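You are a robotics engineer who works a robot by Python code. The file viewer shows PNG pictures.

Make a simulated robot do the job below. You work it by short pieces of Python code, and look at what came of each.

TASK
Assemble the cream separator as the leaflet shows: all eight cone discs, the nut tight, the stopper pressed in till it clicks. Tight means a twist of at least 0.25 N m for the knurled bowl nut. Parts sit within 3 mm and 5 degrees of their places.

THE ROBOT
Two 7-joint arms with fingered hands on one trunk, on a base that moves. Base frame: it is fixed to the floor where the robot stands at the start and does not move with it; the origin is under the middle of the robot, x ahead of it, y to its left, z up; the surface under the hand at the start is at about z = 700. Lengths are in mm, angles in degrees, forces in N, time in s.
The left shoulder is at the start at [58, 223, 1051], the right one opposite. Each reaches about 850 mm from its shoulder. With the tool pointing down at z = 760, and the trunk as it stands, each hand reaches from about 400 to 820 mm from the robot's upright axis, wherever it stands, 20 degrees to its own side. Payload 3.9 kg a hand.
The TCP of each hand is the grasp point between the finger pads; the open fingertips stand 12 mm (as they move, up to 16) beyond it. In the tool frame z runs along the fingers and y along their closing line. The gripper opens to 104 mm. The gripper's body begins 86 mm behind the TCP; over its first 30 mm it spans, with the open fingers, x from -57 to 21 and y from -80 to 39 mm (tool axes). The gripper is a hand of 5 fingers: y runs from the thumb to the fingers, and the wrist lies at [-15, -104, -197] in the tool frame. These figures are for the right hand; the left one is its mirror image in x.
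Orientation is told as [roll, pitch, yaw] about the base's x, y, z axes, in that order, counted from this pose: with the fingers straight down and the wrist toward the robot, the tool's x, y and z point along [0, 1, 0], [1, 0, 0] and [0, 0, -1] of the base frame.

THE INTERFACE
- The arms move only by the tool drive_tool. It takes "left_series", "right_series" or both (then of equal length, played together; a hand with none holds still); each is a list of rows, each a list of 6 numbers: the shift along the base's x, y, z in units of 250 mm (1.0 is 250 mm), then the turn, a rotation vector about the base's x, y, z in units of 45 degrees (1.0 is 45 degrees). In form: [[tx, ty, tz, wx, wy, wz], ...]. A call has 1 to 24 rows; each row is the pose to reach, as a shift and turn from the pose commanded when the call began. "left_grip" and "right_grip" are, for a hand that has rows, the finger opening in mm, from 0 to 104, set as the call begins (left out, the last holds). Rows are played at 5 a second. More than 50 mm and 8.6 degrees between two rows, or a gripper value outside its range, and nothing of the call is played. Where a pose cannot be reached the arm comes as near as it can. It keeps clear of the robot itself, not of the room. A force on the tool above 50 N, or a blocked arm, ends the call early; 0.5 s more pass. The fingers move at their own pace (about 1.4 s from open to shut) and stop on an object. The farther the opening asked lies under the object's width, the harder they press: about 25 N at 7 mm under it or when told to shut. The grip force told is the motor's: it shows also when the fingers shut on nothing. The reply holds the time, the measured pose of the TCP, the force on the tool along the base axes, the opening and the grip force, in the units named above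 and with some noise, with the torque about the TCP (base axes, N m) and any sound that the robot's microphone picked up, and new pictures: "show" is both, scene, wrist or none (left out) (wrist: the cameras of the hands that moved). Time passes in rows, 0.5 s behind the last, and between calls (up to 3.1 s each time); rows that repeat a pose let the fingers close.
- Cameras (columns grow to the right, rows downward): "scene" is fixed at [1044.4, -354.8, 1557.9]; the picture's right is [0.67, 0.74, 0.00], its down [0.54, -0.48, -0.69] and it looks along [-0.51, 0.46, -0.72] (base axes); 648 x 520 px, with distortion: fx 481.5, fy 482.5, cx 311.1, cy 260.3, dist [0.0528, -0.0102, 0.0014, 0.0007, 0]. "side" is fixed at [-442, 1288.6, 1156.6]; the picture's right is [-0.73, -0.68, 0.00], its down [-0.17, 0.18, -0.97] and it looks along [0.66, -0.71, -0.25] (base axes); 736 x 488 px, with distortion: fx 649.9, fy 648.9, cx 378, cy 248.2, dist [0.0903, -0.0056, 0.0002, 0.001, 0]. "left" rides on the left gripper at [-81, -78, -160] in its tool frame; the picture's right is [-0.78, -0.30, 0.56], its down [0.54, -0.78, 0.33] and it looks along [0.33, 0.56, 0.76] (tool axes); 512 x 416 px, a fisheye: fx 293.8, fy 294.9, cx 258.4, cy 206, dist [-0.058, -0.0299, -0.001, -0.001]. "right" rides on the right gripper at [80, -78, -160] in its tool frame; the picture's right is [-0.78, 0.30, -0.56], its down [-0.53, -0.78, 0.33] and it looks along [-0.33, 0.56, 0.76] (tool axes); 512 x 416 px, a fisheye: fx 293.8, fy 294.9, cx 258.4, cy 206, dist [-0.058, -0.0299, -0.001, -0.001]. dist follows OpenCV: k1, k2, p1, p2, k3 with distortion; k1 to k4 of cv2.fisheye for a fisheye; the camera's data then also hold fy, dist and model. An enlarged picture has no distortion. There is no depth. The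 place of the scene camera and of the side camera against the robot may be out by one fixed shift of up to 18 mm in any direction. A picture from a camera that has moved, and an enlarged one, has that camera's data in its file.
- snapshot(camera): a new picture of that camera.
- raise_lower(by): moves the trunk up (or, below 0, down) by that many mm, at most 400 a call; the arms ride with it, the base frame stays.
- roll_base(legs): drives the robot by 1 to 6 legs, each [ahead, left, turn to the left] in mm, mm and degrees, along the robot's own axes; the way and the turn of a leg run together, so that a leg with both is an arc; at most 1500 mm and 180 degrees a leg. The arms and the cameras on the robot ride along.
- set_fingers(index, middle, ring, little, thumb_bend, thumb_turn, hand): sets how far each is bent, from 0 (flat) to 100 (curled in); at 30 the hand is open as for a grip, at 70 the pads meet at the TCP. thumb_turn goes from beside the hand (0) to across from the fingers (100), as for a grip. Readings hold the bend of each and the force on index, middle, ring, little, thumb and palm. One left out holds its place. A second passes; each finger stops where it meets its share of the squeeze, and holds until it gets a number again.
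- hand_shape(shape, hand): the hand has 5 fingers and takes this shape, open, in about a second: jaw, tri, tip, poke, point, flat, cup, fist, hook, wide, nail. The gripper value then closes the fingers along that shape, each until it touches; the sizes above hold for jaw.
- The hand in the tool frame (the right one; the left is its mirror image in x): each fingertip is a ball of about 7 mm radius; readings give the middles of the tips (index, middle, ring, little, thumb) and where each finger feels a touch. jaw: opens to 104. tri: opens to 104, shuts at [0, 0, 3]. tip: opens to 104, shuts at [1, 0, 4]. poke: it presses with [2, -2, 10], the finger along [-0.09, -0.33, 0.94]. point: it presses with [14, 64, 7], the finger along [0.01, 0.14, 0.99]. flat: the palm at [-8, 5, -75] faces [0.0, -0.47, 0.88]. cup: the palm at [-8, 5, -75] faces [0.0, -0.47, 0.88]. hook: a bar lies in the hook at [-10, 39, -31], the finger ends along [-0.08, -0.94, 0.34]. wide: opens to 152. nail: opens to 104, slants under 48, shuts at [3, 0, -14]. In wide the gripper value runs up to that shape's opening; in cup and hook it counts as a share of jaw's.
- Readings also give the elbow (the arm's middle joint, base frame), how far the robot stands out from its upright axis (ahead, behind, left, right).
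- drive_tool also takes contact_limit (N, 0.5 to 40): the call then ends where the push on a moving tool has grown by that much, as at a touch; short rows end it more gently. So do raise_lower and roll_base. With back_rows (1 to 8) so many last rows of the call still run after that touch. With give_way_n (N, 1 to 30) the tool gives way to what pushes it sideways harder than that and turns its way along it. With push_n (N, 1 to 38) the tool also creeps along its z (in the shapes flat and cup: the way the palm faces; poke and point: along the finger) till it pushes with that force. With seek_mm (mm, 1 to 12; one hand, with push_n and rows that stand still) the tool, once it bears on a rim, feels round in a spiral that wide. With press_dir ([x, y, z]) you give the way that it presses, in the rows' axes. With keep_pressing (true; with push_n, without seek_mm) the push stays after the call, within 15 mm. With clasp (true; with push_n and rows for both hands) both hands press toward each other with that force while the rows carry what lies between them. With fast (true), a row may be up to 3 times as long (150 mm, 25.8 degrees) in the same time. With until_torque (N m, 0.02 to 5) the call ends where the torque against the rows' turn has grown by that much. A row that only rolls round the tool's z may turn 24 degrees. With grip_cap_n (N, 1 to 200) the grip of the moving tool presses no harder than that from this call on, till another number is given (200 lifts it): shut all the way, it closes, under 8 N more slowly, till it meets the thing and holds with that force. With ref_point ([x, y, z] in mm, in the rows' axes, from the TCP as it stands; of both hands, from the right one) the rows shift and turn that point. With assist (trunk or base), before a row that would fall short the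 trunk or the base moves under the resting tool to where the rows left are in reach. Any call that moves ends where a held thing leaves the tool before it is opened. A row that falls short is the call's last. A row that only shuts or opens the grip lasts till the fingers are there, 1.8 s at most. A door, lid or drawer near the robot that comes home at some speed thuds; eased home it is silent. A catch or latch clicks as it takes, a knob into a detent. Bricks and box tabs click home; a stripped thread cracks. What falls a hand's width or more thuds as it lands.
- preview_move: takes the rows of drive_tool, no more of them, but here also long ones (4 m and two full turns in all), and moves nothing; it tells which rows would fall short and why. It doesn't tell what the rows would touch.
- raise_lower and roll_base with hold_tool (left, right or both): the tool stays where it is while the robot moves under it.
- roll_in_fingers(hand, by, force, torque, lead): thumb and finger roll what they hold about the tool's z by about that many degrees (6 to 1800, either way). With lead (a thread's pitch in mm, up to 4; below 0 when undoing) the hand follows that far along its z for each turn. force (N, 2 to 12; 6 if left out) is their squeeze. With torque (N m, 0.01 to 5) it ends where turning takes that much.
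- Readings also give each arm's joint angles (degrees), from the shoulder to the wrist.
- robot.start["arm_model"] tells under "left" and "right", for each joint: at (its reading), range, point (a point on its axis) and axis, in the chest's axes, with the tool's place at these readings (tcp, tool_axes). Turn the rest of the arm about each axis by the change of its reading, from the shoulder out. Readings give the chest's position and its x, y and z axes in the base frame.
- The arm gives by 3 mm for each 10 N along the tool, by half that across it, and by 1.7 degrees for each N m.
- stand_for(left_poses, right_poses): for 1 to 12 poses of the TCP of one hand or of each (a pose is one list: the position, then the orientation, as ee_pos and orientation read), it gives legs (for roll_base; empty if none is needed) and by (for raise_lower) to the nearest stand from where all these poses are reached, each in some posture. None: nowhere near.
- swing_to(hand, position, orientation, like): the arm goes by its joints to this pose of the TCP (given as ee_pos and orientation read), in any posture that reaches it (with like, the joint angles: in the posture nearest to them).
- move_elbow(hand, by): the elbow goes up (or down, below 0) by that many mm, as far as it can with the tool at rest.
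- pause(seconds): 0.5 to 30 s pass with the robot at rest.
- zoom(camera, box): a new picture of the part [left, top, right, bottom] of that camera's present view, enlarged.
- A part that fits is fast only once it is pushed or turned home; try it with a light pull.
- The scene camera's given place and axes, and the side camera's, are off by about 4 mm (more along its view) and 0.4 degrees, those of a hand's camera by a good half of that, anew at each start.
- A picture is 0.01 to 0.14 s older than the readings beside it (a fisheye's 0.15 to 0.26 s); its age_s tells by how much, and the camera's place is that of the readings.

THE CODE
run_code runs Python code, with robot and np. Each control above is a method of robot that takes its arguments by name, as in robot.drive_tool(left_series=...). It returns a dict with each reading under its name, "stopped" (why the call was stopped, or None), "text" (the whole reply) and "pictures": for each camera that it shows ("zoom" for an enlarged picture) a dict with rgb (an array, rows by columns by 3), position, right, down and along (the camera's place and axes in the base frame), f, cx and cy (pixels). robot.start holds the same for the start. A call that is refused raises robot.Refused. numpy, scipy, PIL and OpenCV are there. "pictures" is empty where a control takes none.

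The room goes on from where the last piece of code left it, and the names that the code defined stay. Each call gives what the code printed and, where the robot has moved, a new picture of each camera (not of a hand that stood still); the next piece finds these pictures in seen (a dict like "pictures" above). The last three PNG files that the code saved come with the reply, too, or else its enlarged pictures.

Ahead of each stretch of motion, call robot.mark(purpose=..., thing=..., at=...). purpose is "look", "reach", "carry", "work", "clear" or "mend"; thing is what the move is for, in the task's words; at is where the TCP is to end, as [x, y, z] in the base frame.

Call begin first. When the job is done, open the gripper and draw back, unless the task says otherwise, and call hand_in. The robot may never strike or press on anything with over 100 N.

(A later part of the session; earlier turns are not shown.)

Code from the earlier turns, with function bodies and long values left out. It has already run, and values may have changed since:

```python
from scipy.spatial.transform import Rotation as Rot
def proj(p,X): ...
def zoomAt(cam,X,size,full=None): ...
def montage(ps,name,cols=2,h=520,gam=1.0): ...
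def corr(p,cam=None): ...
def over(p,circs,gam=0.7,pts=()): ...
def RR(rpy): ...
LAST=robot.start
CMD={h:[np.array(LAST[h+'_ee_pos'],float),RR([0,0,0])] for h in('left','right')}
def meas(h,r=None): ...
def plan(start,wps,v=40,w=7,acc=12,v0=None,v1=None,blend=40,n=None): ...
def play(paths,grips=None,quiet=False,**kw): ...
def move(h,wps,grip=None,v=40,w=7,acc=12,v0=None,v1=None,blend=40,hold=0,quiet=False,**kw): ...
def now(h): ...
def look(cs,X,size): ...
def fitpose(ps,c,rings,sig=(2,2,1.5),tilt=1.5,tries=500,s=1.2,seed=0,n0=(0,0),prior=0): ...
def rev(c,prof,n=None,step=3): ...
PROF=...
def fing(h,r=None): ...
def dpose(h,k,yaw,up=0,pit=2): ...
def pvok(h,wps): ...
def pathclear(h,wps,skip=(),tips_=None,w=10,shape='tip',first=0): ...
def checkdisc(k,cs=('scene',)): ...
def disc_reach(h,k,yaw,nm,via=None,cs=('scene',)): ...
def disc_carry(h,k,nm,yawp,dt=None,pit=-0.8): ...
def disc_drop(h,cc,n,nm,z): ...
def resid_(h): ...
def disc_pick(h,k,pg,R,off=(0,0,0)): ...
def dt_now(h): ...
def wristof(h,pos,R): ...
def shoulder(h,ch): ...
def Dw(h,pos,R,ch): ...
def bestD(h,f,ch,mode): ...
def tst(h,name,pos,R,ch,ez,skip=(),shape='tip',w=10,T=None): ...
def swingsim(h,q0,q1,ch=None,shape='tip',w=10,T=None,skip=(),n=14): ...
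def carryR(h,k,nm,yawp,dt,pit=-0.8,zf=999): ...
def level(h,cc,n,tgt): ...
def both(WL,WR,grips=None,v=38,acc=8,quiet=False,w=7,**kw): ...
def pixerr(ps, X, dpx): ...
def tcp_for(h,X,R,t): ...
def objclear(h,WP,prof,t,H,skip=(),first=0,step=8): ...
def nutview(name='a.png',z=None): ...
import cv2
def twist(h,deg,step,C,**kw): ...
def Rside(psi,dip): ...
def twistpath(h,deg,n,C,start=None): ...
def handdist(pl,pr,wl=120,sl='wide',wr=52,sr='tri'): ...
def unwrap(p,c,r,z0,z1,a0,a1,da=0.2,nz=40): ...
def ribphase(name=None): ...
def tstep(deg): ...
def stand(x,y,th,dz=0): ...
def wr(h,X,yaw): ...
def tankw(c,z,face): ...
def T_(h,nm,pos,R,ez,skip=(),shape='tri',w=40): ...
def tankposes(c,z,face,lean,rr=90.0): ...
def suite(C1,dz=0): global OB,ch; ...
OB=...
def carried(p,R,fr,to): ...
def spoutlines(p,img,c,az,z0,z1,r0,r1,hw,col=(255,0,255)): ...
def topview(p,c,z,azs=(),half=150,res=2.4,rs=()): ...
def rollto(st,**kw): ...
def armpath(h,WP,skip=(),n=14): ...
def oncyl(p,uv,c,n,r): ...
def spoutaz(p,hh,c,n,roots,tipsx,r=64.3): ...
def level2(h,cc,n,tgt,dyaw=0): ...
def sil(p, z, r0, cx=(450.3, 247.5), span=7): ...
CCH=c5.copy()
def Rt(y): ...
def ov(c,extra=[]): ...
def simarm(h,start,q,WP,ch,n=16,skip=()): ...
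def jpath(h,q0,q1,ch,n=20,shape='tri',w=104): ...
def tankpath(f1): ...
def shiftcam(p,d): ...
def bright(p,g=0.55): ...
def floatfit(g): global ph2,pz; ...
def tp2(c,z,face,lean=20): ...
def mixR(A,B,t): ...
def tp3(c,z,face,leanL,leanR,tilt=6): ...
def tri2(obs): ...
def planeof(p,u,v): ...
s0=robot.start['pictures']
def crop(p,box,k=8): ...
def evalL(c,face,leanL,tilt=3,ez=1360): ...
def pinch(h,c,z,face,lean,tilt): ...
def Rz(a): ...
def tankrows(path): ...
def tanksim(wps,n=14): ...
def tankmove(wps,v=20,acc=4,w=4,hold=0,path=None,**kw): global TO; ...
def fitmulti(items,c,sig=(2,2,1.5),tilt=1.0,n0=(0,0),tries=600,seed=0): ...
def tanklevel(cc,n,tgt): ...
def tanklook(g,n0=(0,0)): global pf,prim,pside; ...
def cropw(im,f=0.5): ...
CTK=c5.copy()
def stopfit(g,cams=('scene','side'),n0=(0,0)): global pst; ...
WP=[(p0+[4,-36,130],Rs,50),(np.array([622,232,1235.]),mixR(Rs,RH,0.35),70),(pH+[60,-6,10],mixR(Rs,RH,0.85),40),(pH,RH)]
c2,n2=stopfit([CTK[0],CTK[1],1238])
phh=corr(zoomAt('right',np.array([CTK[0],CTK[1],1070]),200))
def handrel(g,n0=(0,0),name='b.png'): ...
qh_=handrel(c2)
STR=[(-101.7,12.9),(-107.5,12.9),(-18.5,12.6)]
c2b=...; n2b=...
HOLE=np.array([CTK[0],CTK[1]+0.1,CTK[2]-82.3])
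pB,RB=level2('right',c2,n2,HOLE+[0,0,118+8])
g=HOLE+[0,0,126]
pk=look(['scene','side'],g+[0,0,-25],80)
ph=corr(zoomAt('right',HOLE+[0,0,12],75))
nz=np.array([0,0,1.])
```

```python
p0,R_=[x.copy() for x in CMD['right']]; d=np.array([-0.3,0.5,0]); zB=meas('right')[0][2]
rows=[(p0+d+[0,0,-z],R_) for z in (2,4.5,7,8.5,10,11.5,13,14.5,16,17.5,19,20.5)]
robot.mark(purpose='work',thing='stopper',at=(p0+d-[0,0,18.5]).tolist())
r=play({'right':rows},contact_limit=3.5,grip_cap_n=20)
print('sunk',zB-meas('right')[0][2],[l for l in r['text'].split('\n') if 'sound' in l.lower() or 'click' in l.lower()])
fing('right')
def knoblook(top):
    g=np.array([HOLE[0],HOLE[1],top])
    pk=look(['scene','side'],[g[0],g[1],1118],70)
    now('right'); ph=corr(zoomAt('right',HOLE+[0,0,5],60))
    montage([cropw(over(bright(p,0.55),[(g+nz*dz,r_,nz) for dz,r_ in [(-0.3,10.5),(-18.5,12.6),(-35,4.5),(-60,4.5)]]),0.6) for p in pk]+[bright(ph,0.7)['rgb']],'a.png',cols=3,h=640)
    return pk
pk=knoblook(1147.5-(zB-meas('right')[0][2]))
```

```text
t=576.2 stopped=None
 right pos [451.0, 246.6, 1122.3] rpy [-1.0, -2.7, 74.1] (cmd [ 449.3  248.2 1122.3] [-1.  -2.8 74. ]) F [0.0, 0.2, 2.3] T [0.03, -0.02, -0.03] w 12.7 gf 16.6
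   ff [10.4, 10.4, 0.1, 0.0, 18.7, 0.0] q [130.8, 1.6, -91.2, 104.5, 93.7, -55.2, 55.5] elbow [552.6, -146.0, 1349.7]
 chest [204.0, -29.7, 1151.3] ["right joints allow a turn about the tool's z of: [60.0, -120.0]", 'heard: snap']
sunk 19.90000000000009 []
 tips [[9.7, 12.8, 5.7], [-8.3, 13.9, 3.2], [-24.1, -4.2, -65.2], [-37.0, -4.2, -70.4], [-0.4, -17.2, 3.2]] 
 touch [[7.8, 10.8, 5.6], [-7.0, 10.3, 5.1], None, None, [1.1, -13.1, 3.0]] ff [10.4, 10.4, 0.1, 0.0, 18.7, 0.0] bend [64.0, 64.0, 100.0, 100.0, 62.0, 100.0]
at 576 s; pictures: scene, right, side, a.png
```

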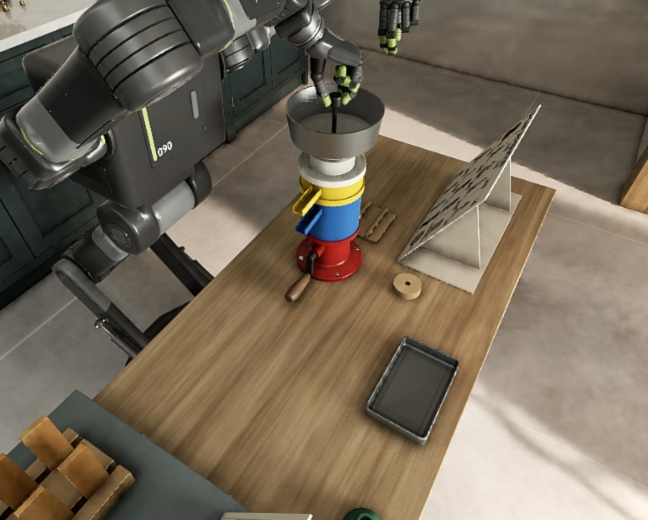

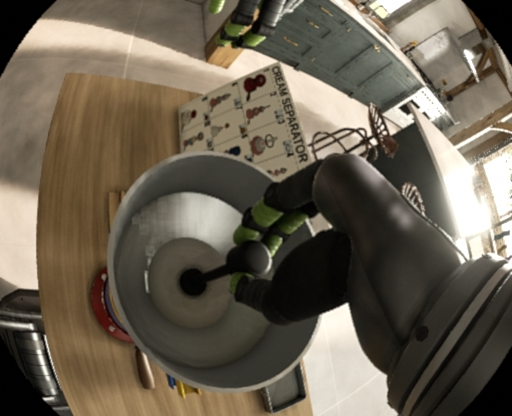

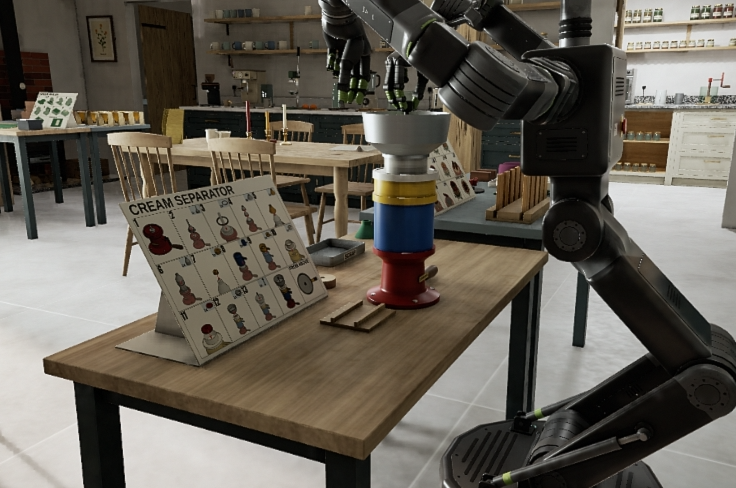

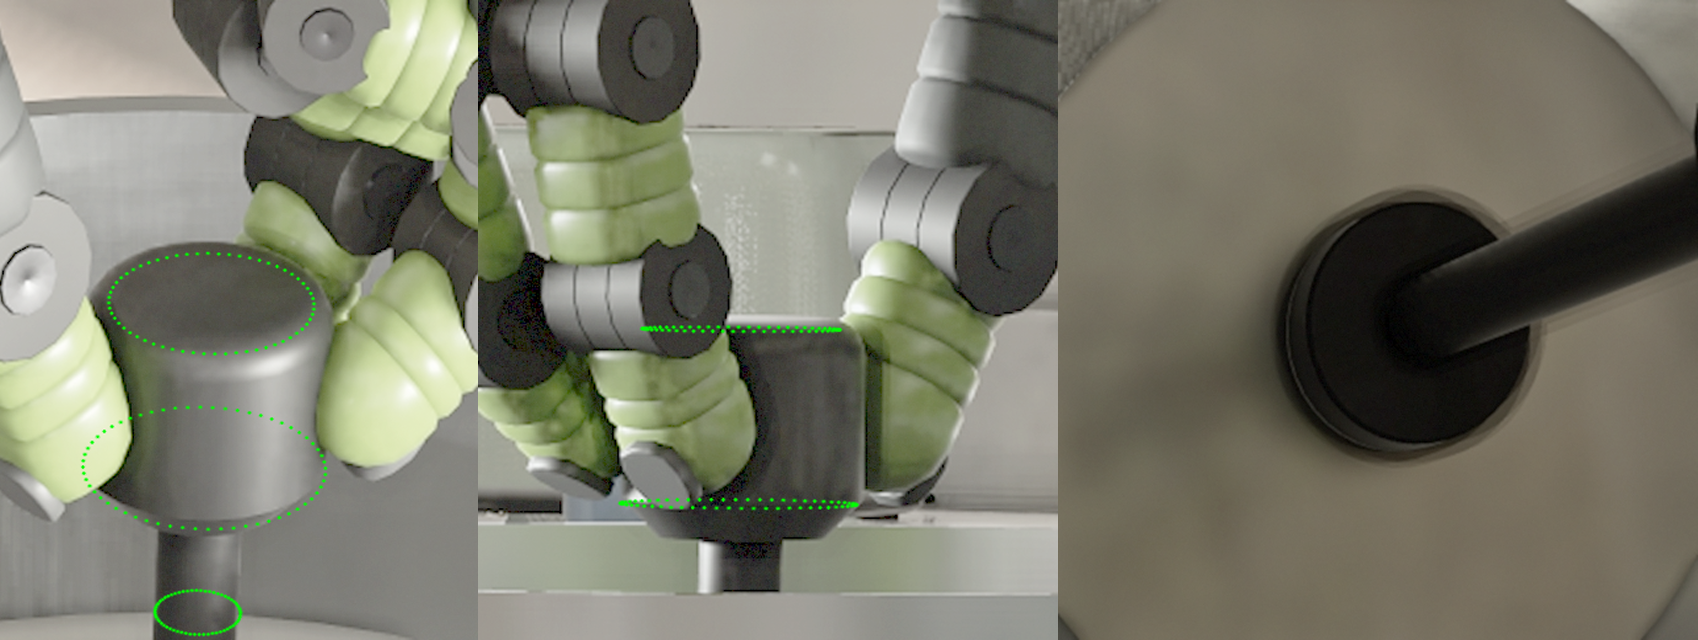

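```python
p0,R_=[x.copy() for x in CMD['right']]
r=play({'right':[(p0+[0,0,-z],R_) for z in (0.8,1.6,2.3,2.3,2.3)]})
print(r.get('right_mean force'))
def knobtop():
    p=look(['side'],[HOLE[0],HOLE[1],1112],45)[0]
    # underside of the knob and the tank's near rim, from brightness steps
    out=[]
    for off,z0,z1 in ((6.3,1103,1112),(-6.3,1103,1112)):
        zs=np.arange(z0+1.2,z1,0.05); P=np.array([HOLE[0],HOLE[1],0])+np.array(p['right'])*off*[1,1,0]+np.outer(zs,[0,0,1]); uv=proj(p,P).astype(np.float32)
        v=cv2.remap(p['rgb'].astype(np.float32).mean(2),uv[None,:,0],uv[None,:,1],cv2.INTER_LINEAR)[0]
        from scipy.ndimage import gaussian_filter1d as gf
        out.append(round(float(zs[np.argmin(gf(v,4,order=1))]),2))
    return out,p
k1,pa=knobtop(); print('pressed',k1)
r=play({'right':[(p0+[0,0,z],R_) for z in (-1.2,0,0.8,1.4,1.4,1.4)]})
print(r.get('right_mean force'))
k2,pb=knobtop(); print('pulled',k2)
montage([bright(pa,0.6)['rgb'],bright(pb,0.6)['rgb']],'a.png',cols=2,h=560)
```

```text
t=577.3 stopped=None
 right pos [450.6, 247.0, 1122.0] rpy [-1.1, -2.8, 74.0] (cmd [ 449.3  248.2 1120. ] [-1.  -2.8 74. ]) F [0.2, -0.8, 6.4] T [0.0, -0.01, -0.01] w 12.7 gf 17.4
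   ff [9.3, 9.9, 0.1, 0.0, 17.9, 0.0] q [130.7, 1.5, -91.2, 104.3, 93.6, -55.2, 55.5] elbow [554.5, -143.7, 1349.1]
 chest [203.2, -29.7, 1153.0] ["right joints allow a turn about the tool's z of: [50.0, -120.0]"]
[0.82, -0.82, 6.54]
pressed [1105.1, 1105.25]
t=578.6 stopped=None
 right pos [450.7, 246.8, 1122.6] rpy [-1.0, -2.7, 74.0] (cmd [ 449.3  248.2 1123.7] [-1.  -2.8 74. ]) F [0.1, -0.6, 0.3] T [0.01, 0.01, 0.04] w 12.3 gf 17.0
   ff [10.9, 9.6, 0.1, 0.1, 16.8, 0.0] q [130.7, 1.6, -91.0, 104.4, 93.8, -55.4, 55.3] elbow [552.5, -147.7, 1351.5]
 chest [204.1, -29.8, 1151.9] ["right joints allow a turn about the tool's z of: [60.0, -120.0]"]
[-0.12, -0.26, -0.18]
pulled [1105.25, 1105.3]
at 579 s; pictures: scene, side, a.png
```

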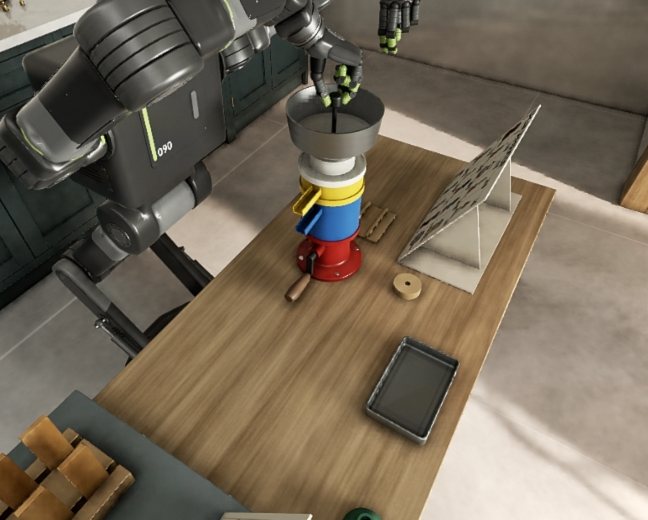

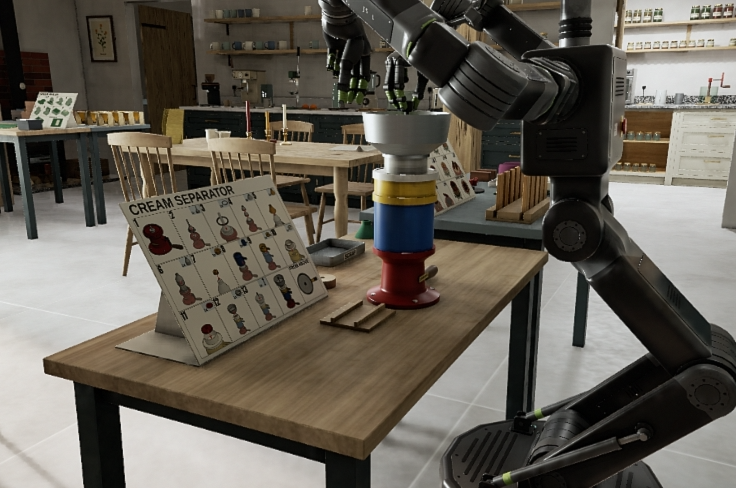

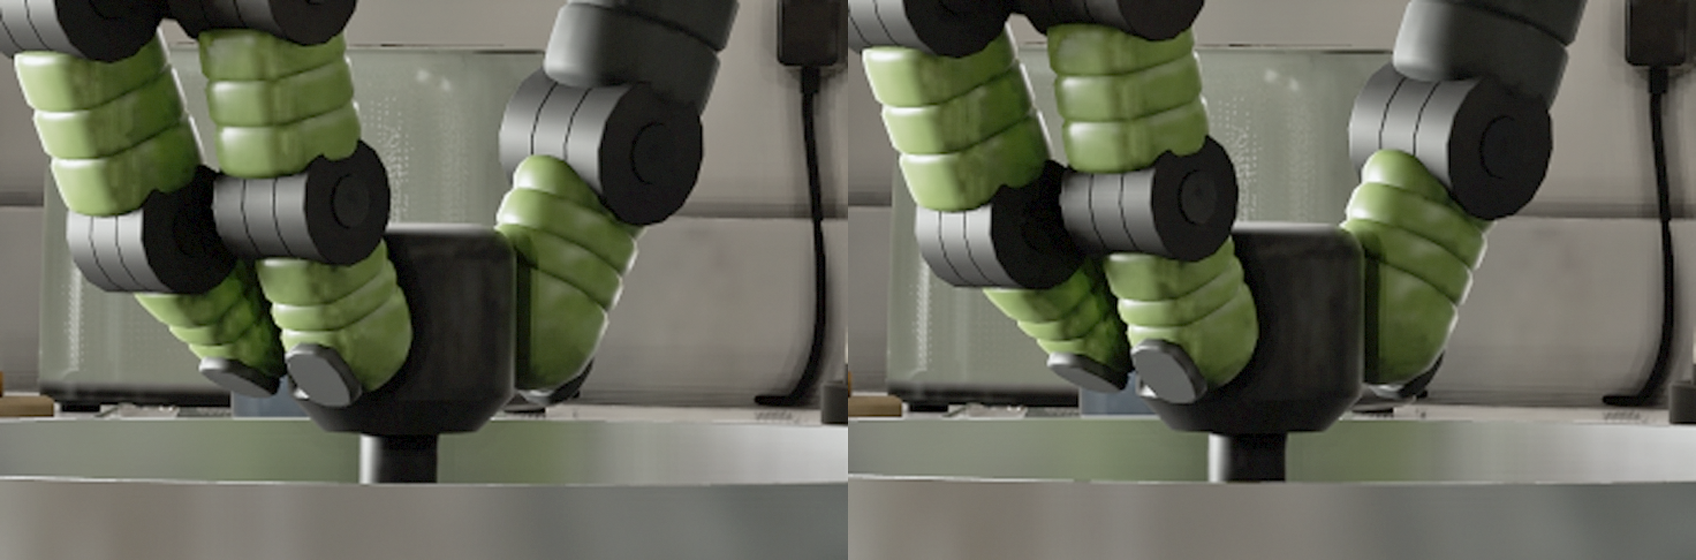

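```python
r=play({'right':[(p0+[0,0,z],R_) for z in (2.2,2.7,2.7,2.7)]})
print(r.get('right_mean force'))
k3,pc=knobtop(); print('pulled',k3)
montage([bright(pa,0.6)['rgb'],bright(pc,0.6)['rgb']],'a.png',cols=2,h=560)
```

```text
t=579.9 stopped=None
 right pos [451.2, 247.0, 1122.8] rpy [-1.1, -2.6, 74.1] (cmd [ 449.3  248.2 1125. ] [-1.  -2.8 74. ]) F [0.1, 0.6, -2.4] T [-0.01, 0.03, -0.01] w 12.9 gf 18.0
   ff [11.6, 10.2, 0.0, 0.0, 19.1, 0.0] q [130.7, 1.6, -91.0, 104.2, 93.9, -55.5, 55.1] elbow [552.5, -147.7, 1351.5]
 chest [204.2, -29.7, 1151.9] ["right joints allow a turn about the tool's z of: [60.0, -120.0]"]
[0.22, -0.11, -2.43]
pulled [1105.4, 1105.45]
at 580 s; pictures: scene, side, a.png
```

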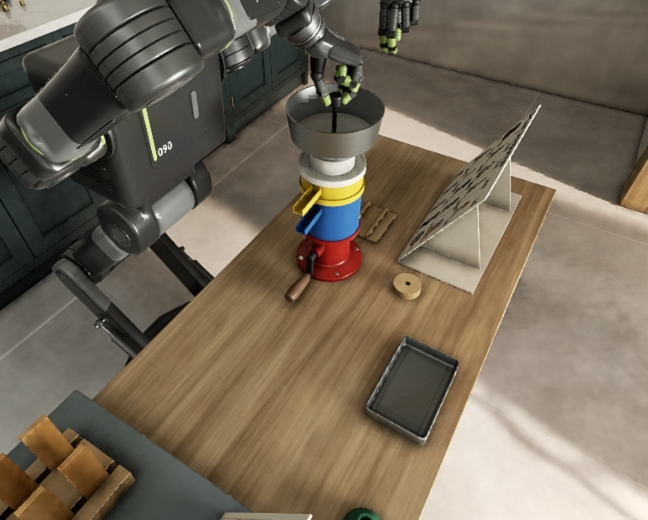

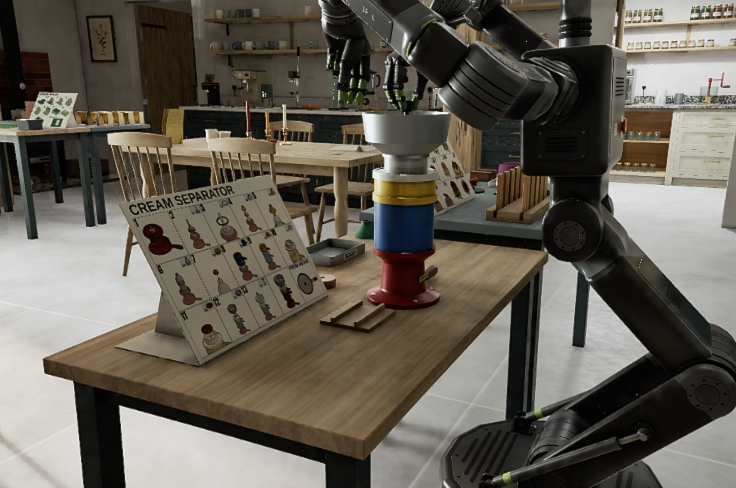

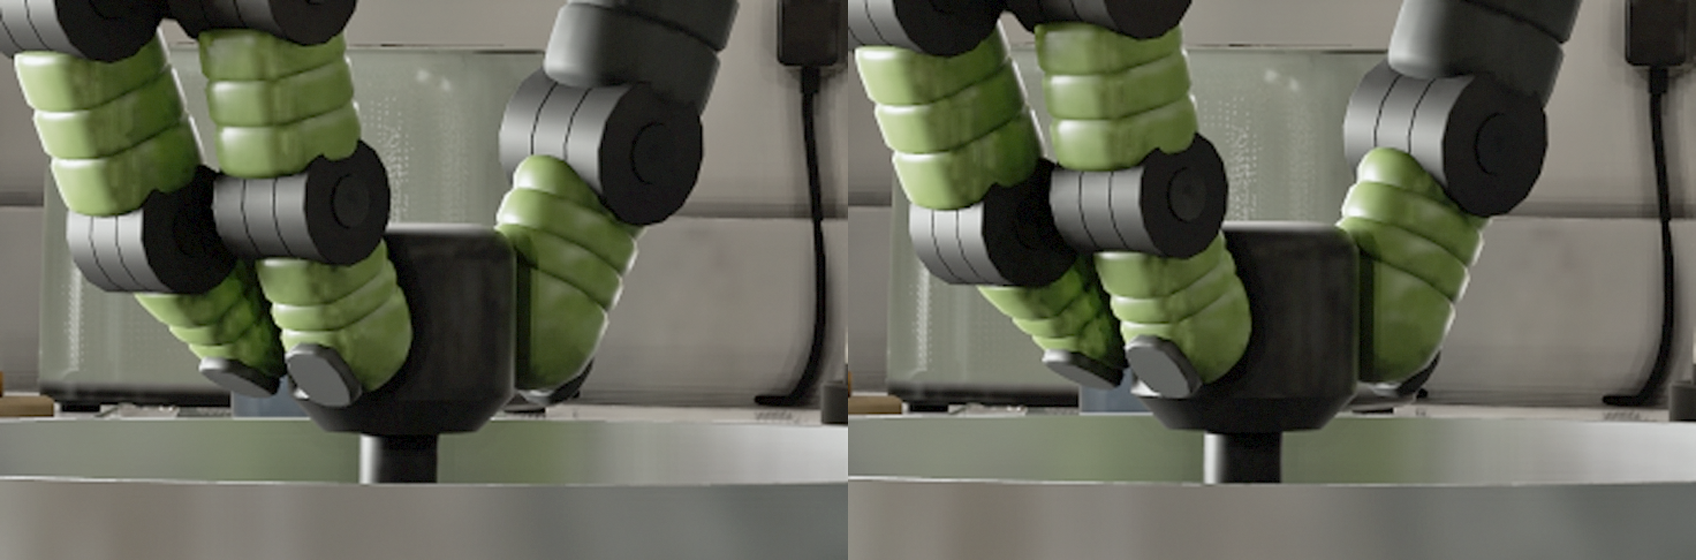

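```python
pE=np.array([500,10,1190.]); RE=RR([0,0,70])
robot.mark(purpose='clear',thing='stopper',at=pE.tolist())
r=play({'right':[(p0+[0,0,1.4],R_),(p0+[0,0,0.6],R_)]},quiet=True); print(r['right_force'])
pz_=p0+[0,0,0.6]
WP=[(pz_+[0,0,52],R_,22),(pz_+[18,-80,70],RE,40),(pE,RE)]
OB['stop2']=rev([HOLE[0],HOLE[1],1011],PROF['stopper'])
ok=pvok('right',WP); print(ok,pathclear('right',WP,w=60,shape='tri',first=2))
if ok:
    rows=[(pz_,R_)]*2+plan(CMD['right'],WP,v=28,acc=6)
    r=play({'right':rows},{'right':70})
ps=look(['scene','side'],[450,247,915],470)
montage([cropw(bright(p,0.8)['rgb'],0.62) for p in ps],'a.png',cols=2,h=1000)
```

```text
[0.2, 1.1, -0.8]
True (29.4, 'stop2', 2)
t=585.6 stopped=None
 right pos [501.6, 7.0, 1189.7] rpy [-0.3, 0.1, 70.1] (cmd [ 500.   10. 1190.] [ 0.  0. 70.]) F [-0.2, -0.5, -1.3] T [-0.04, -0.01, -0.04] w 67.9 gf 0.1
   ff [0.1, 0.1, 0.1, 0.1, 0.0, 0.0] q [132.9, 44.3, -79.4, 126.2, 114.1, -71.9, 38.4] elbow [554.7, -381.9, 1312.0]
 chest [203.9, -31.1, 1152.8] ["right joints allow a turn about the tool's z of: [170.0, -180.0]"]
at 586 s; pictures: scene, right, side, a.png
```

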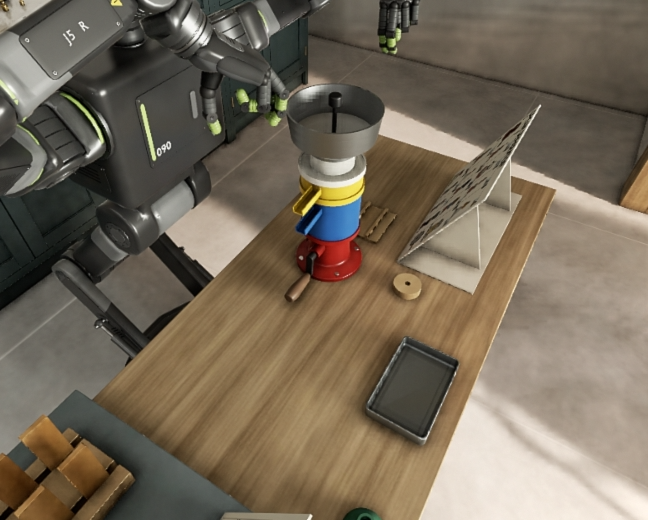

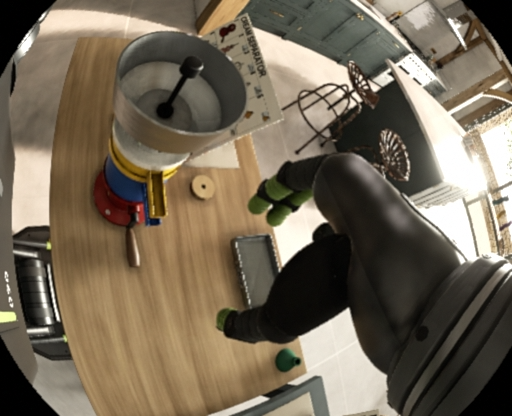

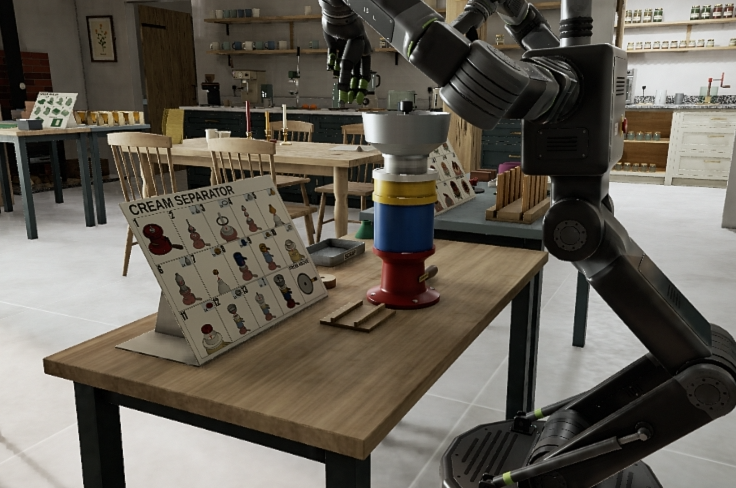

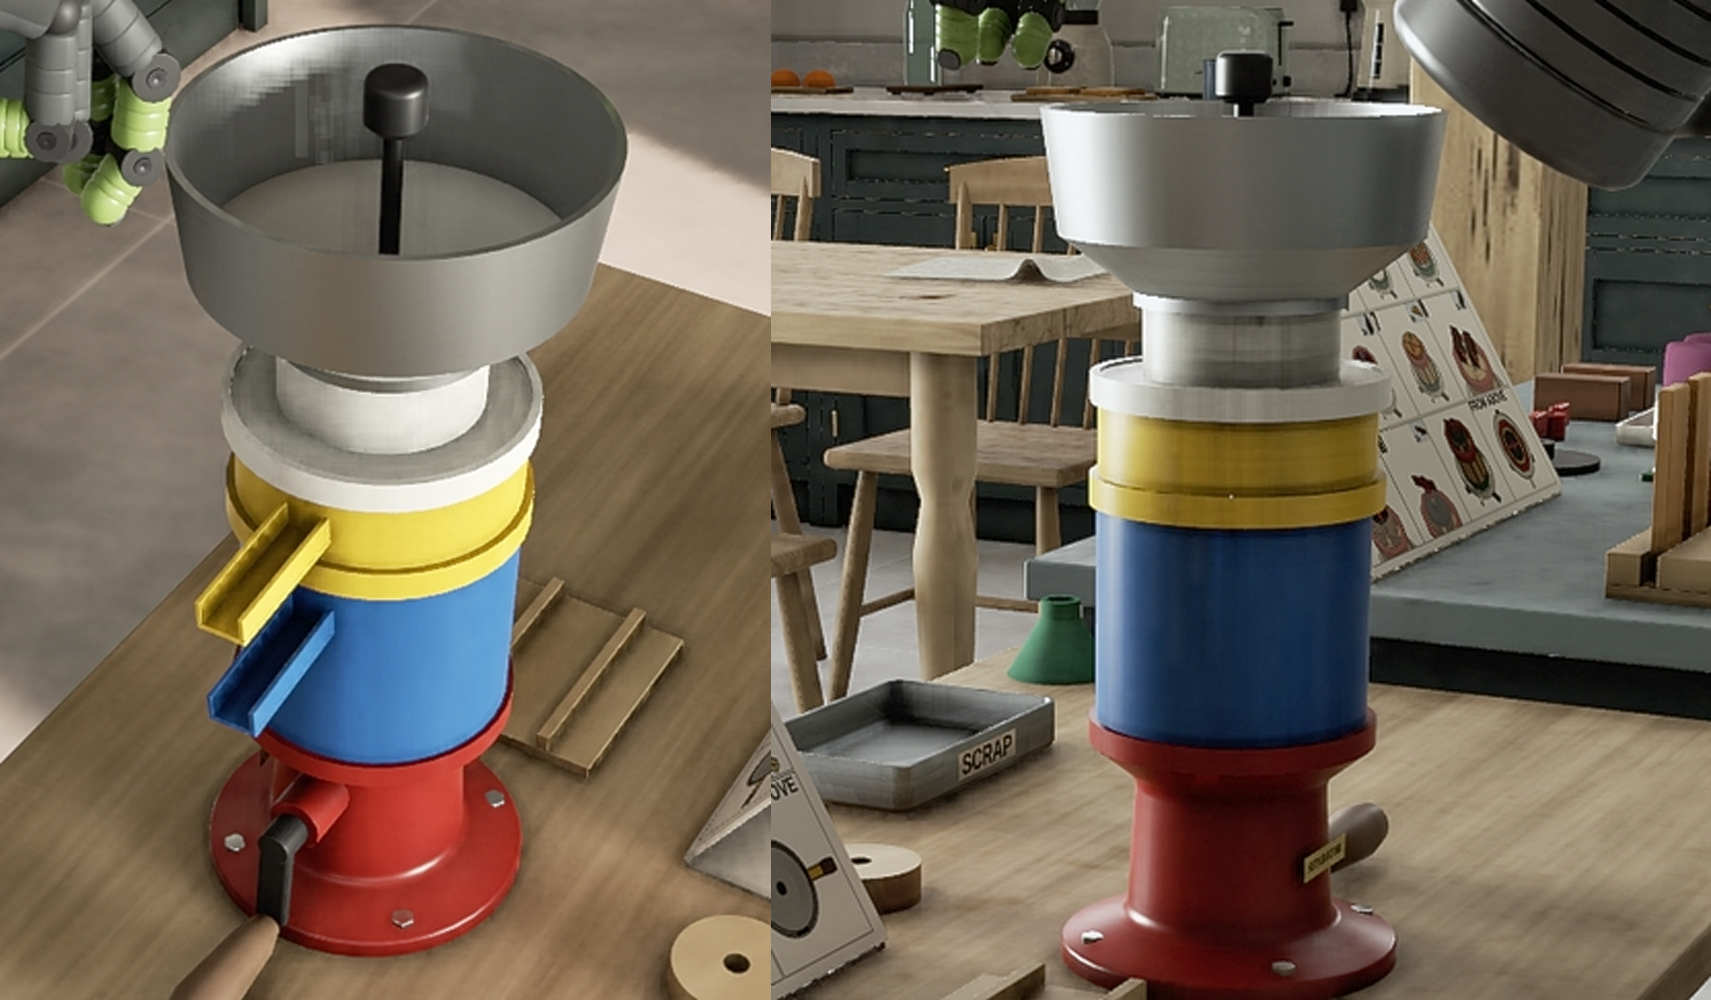

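```python
AXc=np.array([450.3,247.5])
c6,n6=tanklook([CTK[0],CTK[1],1103.8])
ps=look(['scene','side'],[451,247,960],170)
cc6,nc6=fitmulti([(ps[0],[(-31,70),(-45,70)]),(ps[1],[(-31,70),(-45,70)])],CCH,sig=(1,1,1),tilt=0.5)
cy6,ny6=fitmulti([(p,[(-55.5,69),(-41.5,69)]) for p in ps],[450.8,247,978],sig=(1,1,1),tilt=0.5)
pk=look(['scene','side'],[450,246.6,1118],70)
ck6,_=fitpose([bright(p,0.6) for p in pk],[450,246.6,1128.9],[(-0.3,10.5),(-18.5,12.6),(-22.6,9.5)],sig=(1,1,1),tilt=0)
pside=look(['side'],[451.1,247.7,895],210)[0]
print('blue',sil(pside,870,64.3),'yellow',sil(pside,929,69))
for nm,c_ in(('tank',c6),('chamber',cc6),('yellow',cy6),('stopper',ck6)): print(nm,np.round(np.linalg.norm(c_[:2]-AXc),1))
psp=look(['scene'],[480,160,925],150)[0]; montage([psp['rgb']],'b.png',cols=1,h=900)
s1={k:robot.snapshot(camera=k)['pictures'][k] for k in('scene','side')}
montage([s0['scene']['rgb'],s1['scene']['rgb']],'a.png',cols=2,h=760)
now('right'); pl_=zoomAt('right',np.array([450,160,930.]),330); montage([bright(pl_,0.8)['rgb']],'c.png',cols=1,h=800)
```

```text
fit [449.3, 247.18, 1103.75] tilt [-0.02, -0.14] foot [449.33, 247.41, 1011.75] score 3.33
fit [449.16, 246.54, 1015.29] tilt [-0.02, 0.04] foot [449.18, 246.48, 923.29] score 2.94
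fit [450.2, 246.91, 977.86] tilt [-0.13, 0.04] foot [450.42, 246.85, 885.86] score 3.05
fit [448.62, 247.4, 1128.11] tilt [0.0, 0.0] score 2.14
blue (-1.25, 64.4, array([-0.8, -0.7])) yellow (0.27, 69.52, array([-0.8, -0.7]))
tank 1.1
chamber 1.5
yellow 0.6
stopper 1.7
at 586 s; pictures: b.png, a.png, c.png
```

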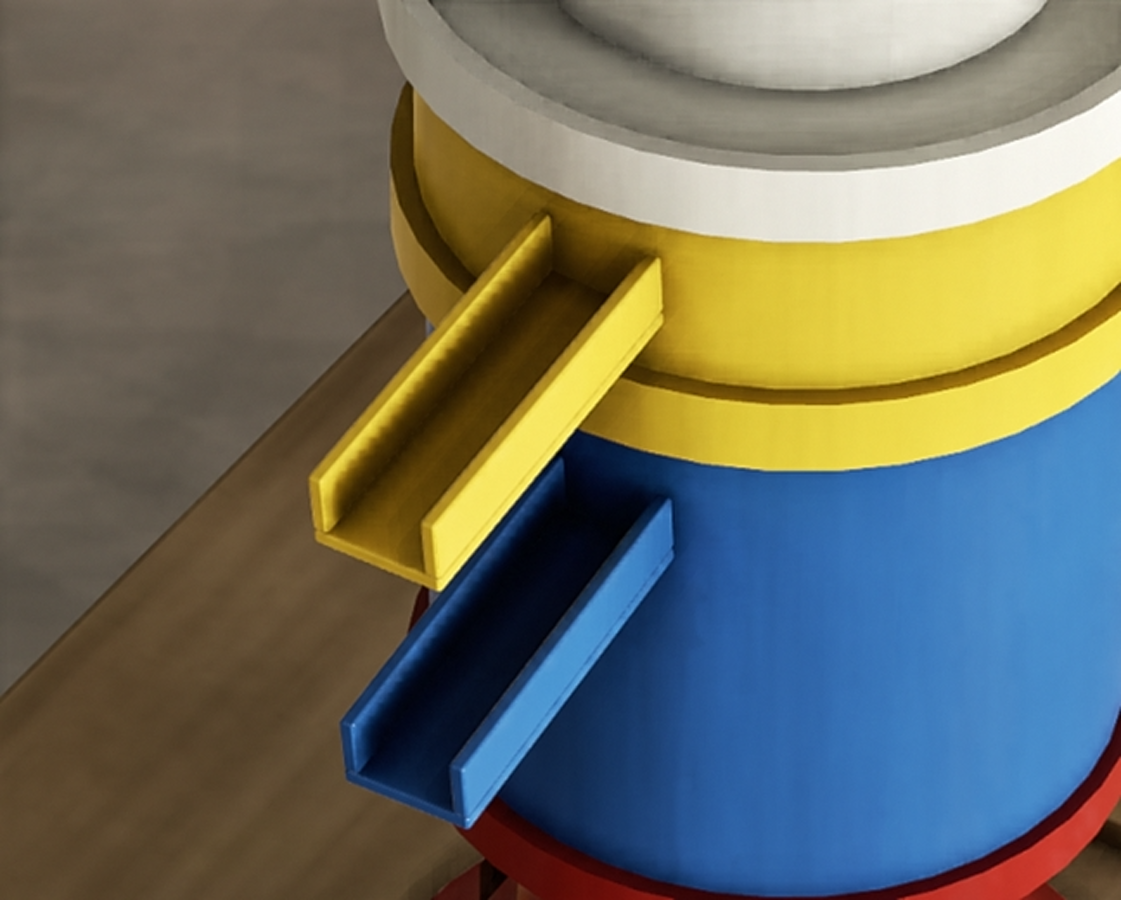

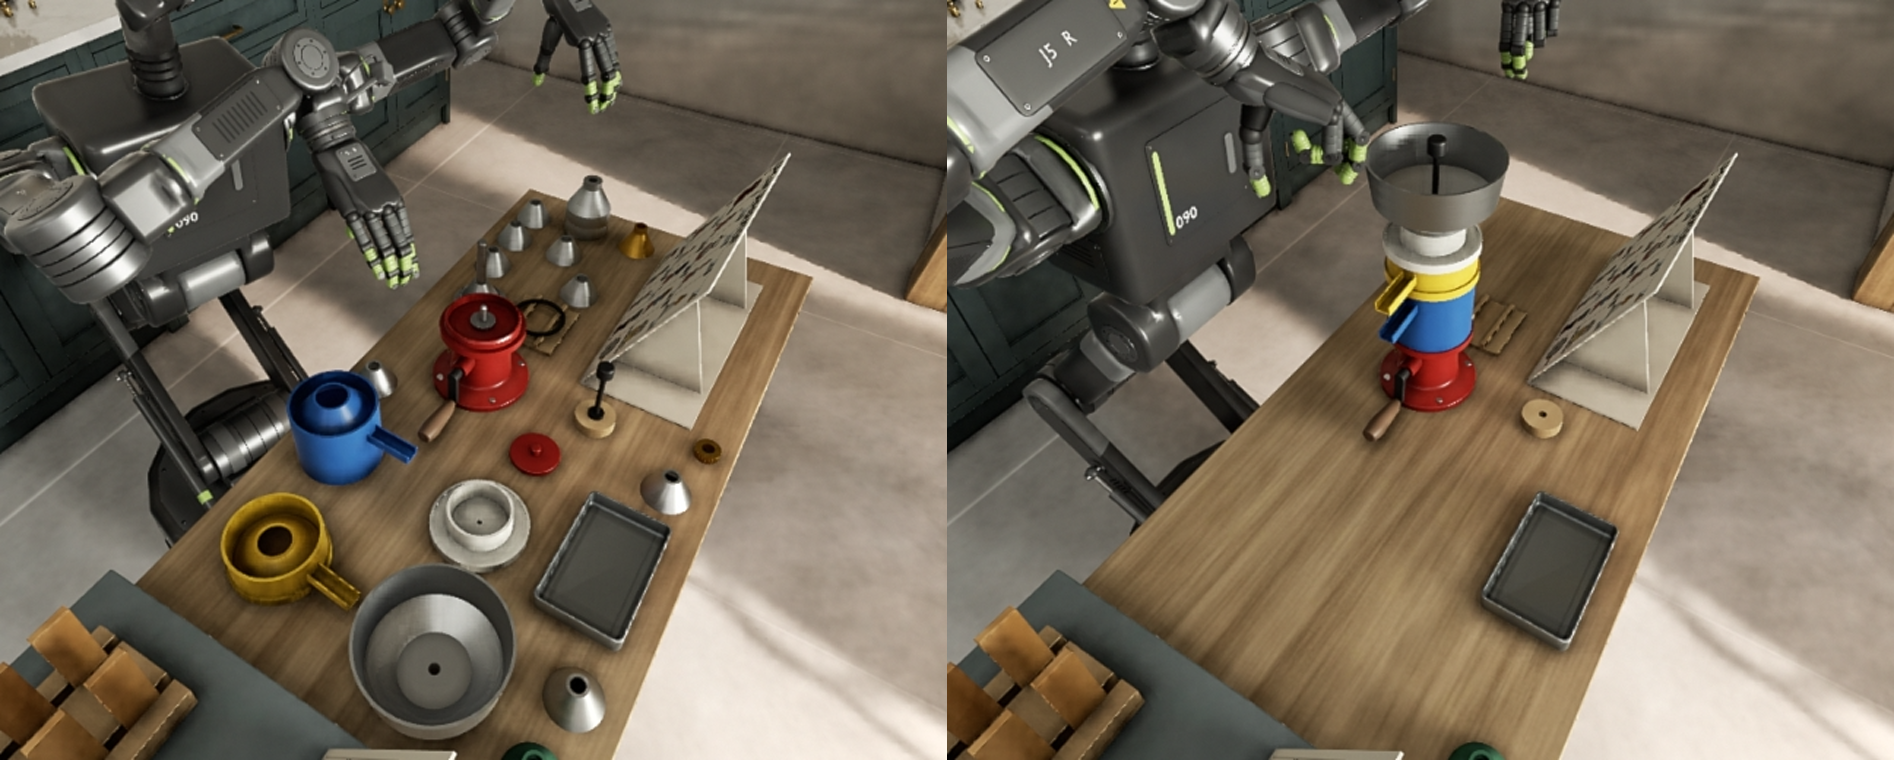

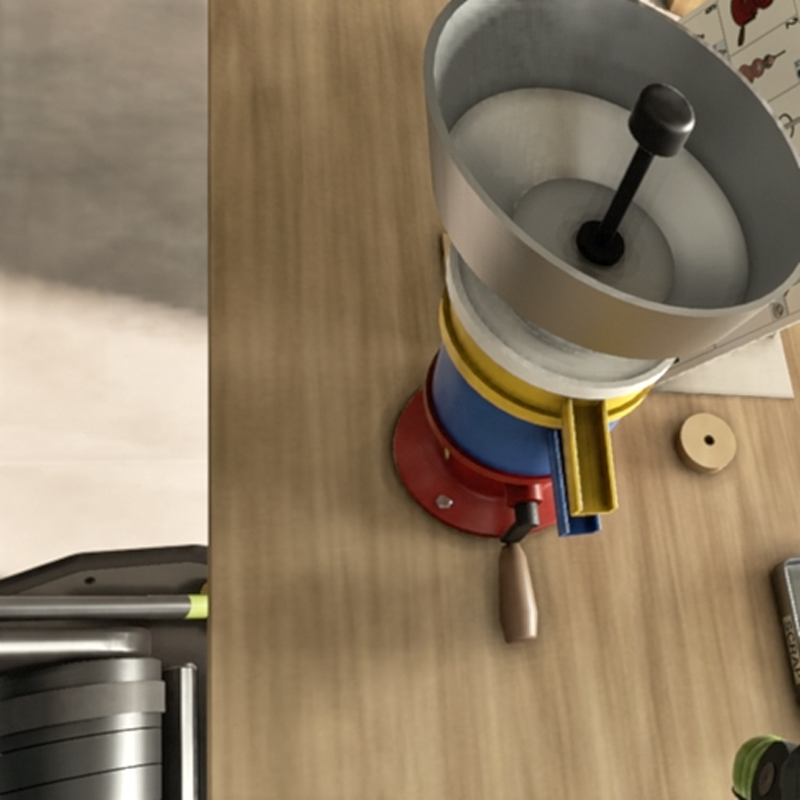

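```python
print('yellow'); spoutaz(psp,900,cy6,np.array([0,0,1.]),[(544,212),(661,259)],[(309,479),(432,523)],r=65)
print('blue'); spoutaz(psp,900,np.array([451.1,247.7,930.5]),np.array([0,0,1.]),[(559,456),(672,500)],[(340,722),(460,769)],r=64.3)
print(LAST['left_grip_width'],LAST['right_grip_width'],LAST['left_ee_pos'],LAST['right_ee_pos'])
```

```text
yellow
root az -73.3 h -17.9 width 22.2 dh 0.5
  tip dz -6 az -73.5 r 134.0
  tip dz -8 az -74.0 r 132.0
  tip dz -10 az -74.6 r 130.1
blue
root az -72.0 h -21.5 width 21.9 dh 0.3
  tip dz -6 az -72.2 r 133.3
  tip dz -8 az -72.7 r 131.4
  tip dz -10 az -73.2 r 129.6
48.9 67.9 [383.8, 478.4, 1141.3] [501.6, 7.0, 1189.7]
at 586 s; pictures: none, as the robot has not moved
```

Request:
hand_in()

```text
Handed in.
```

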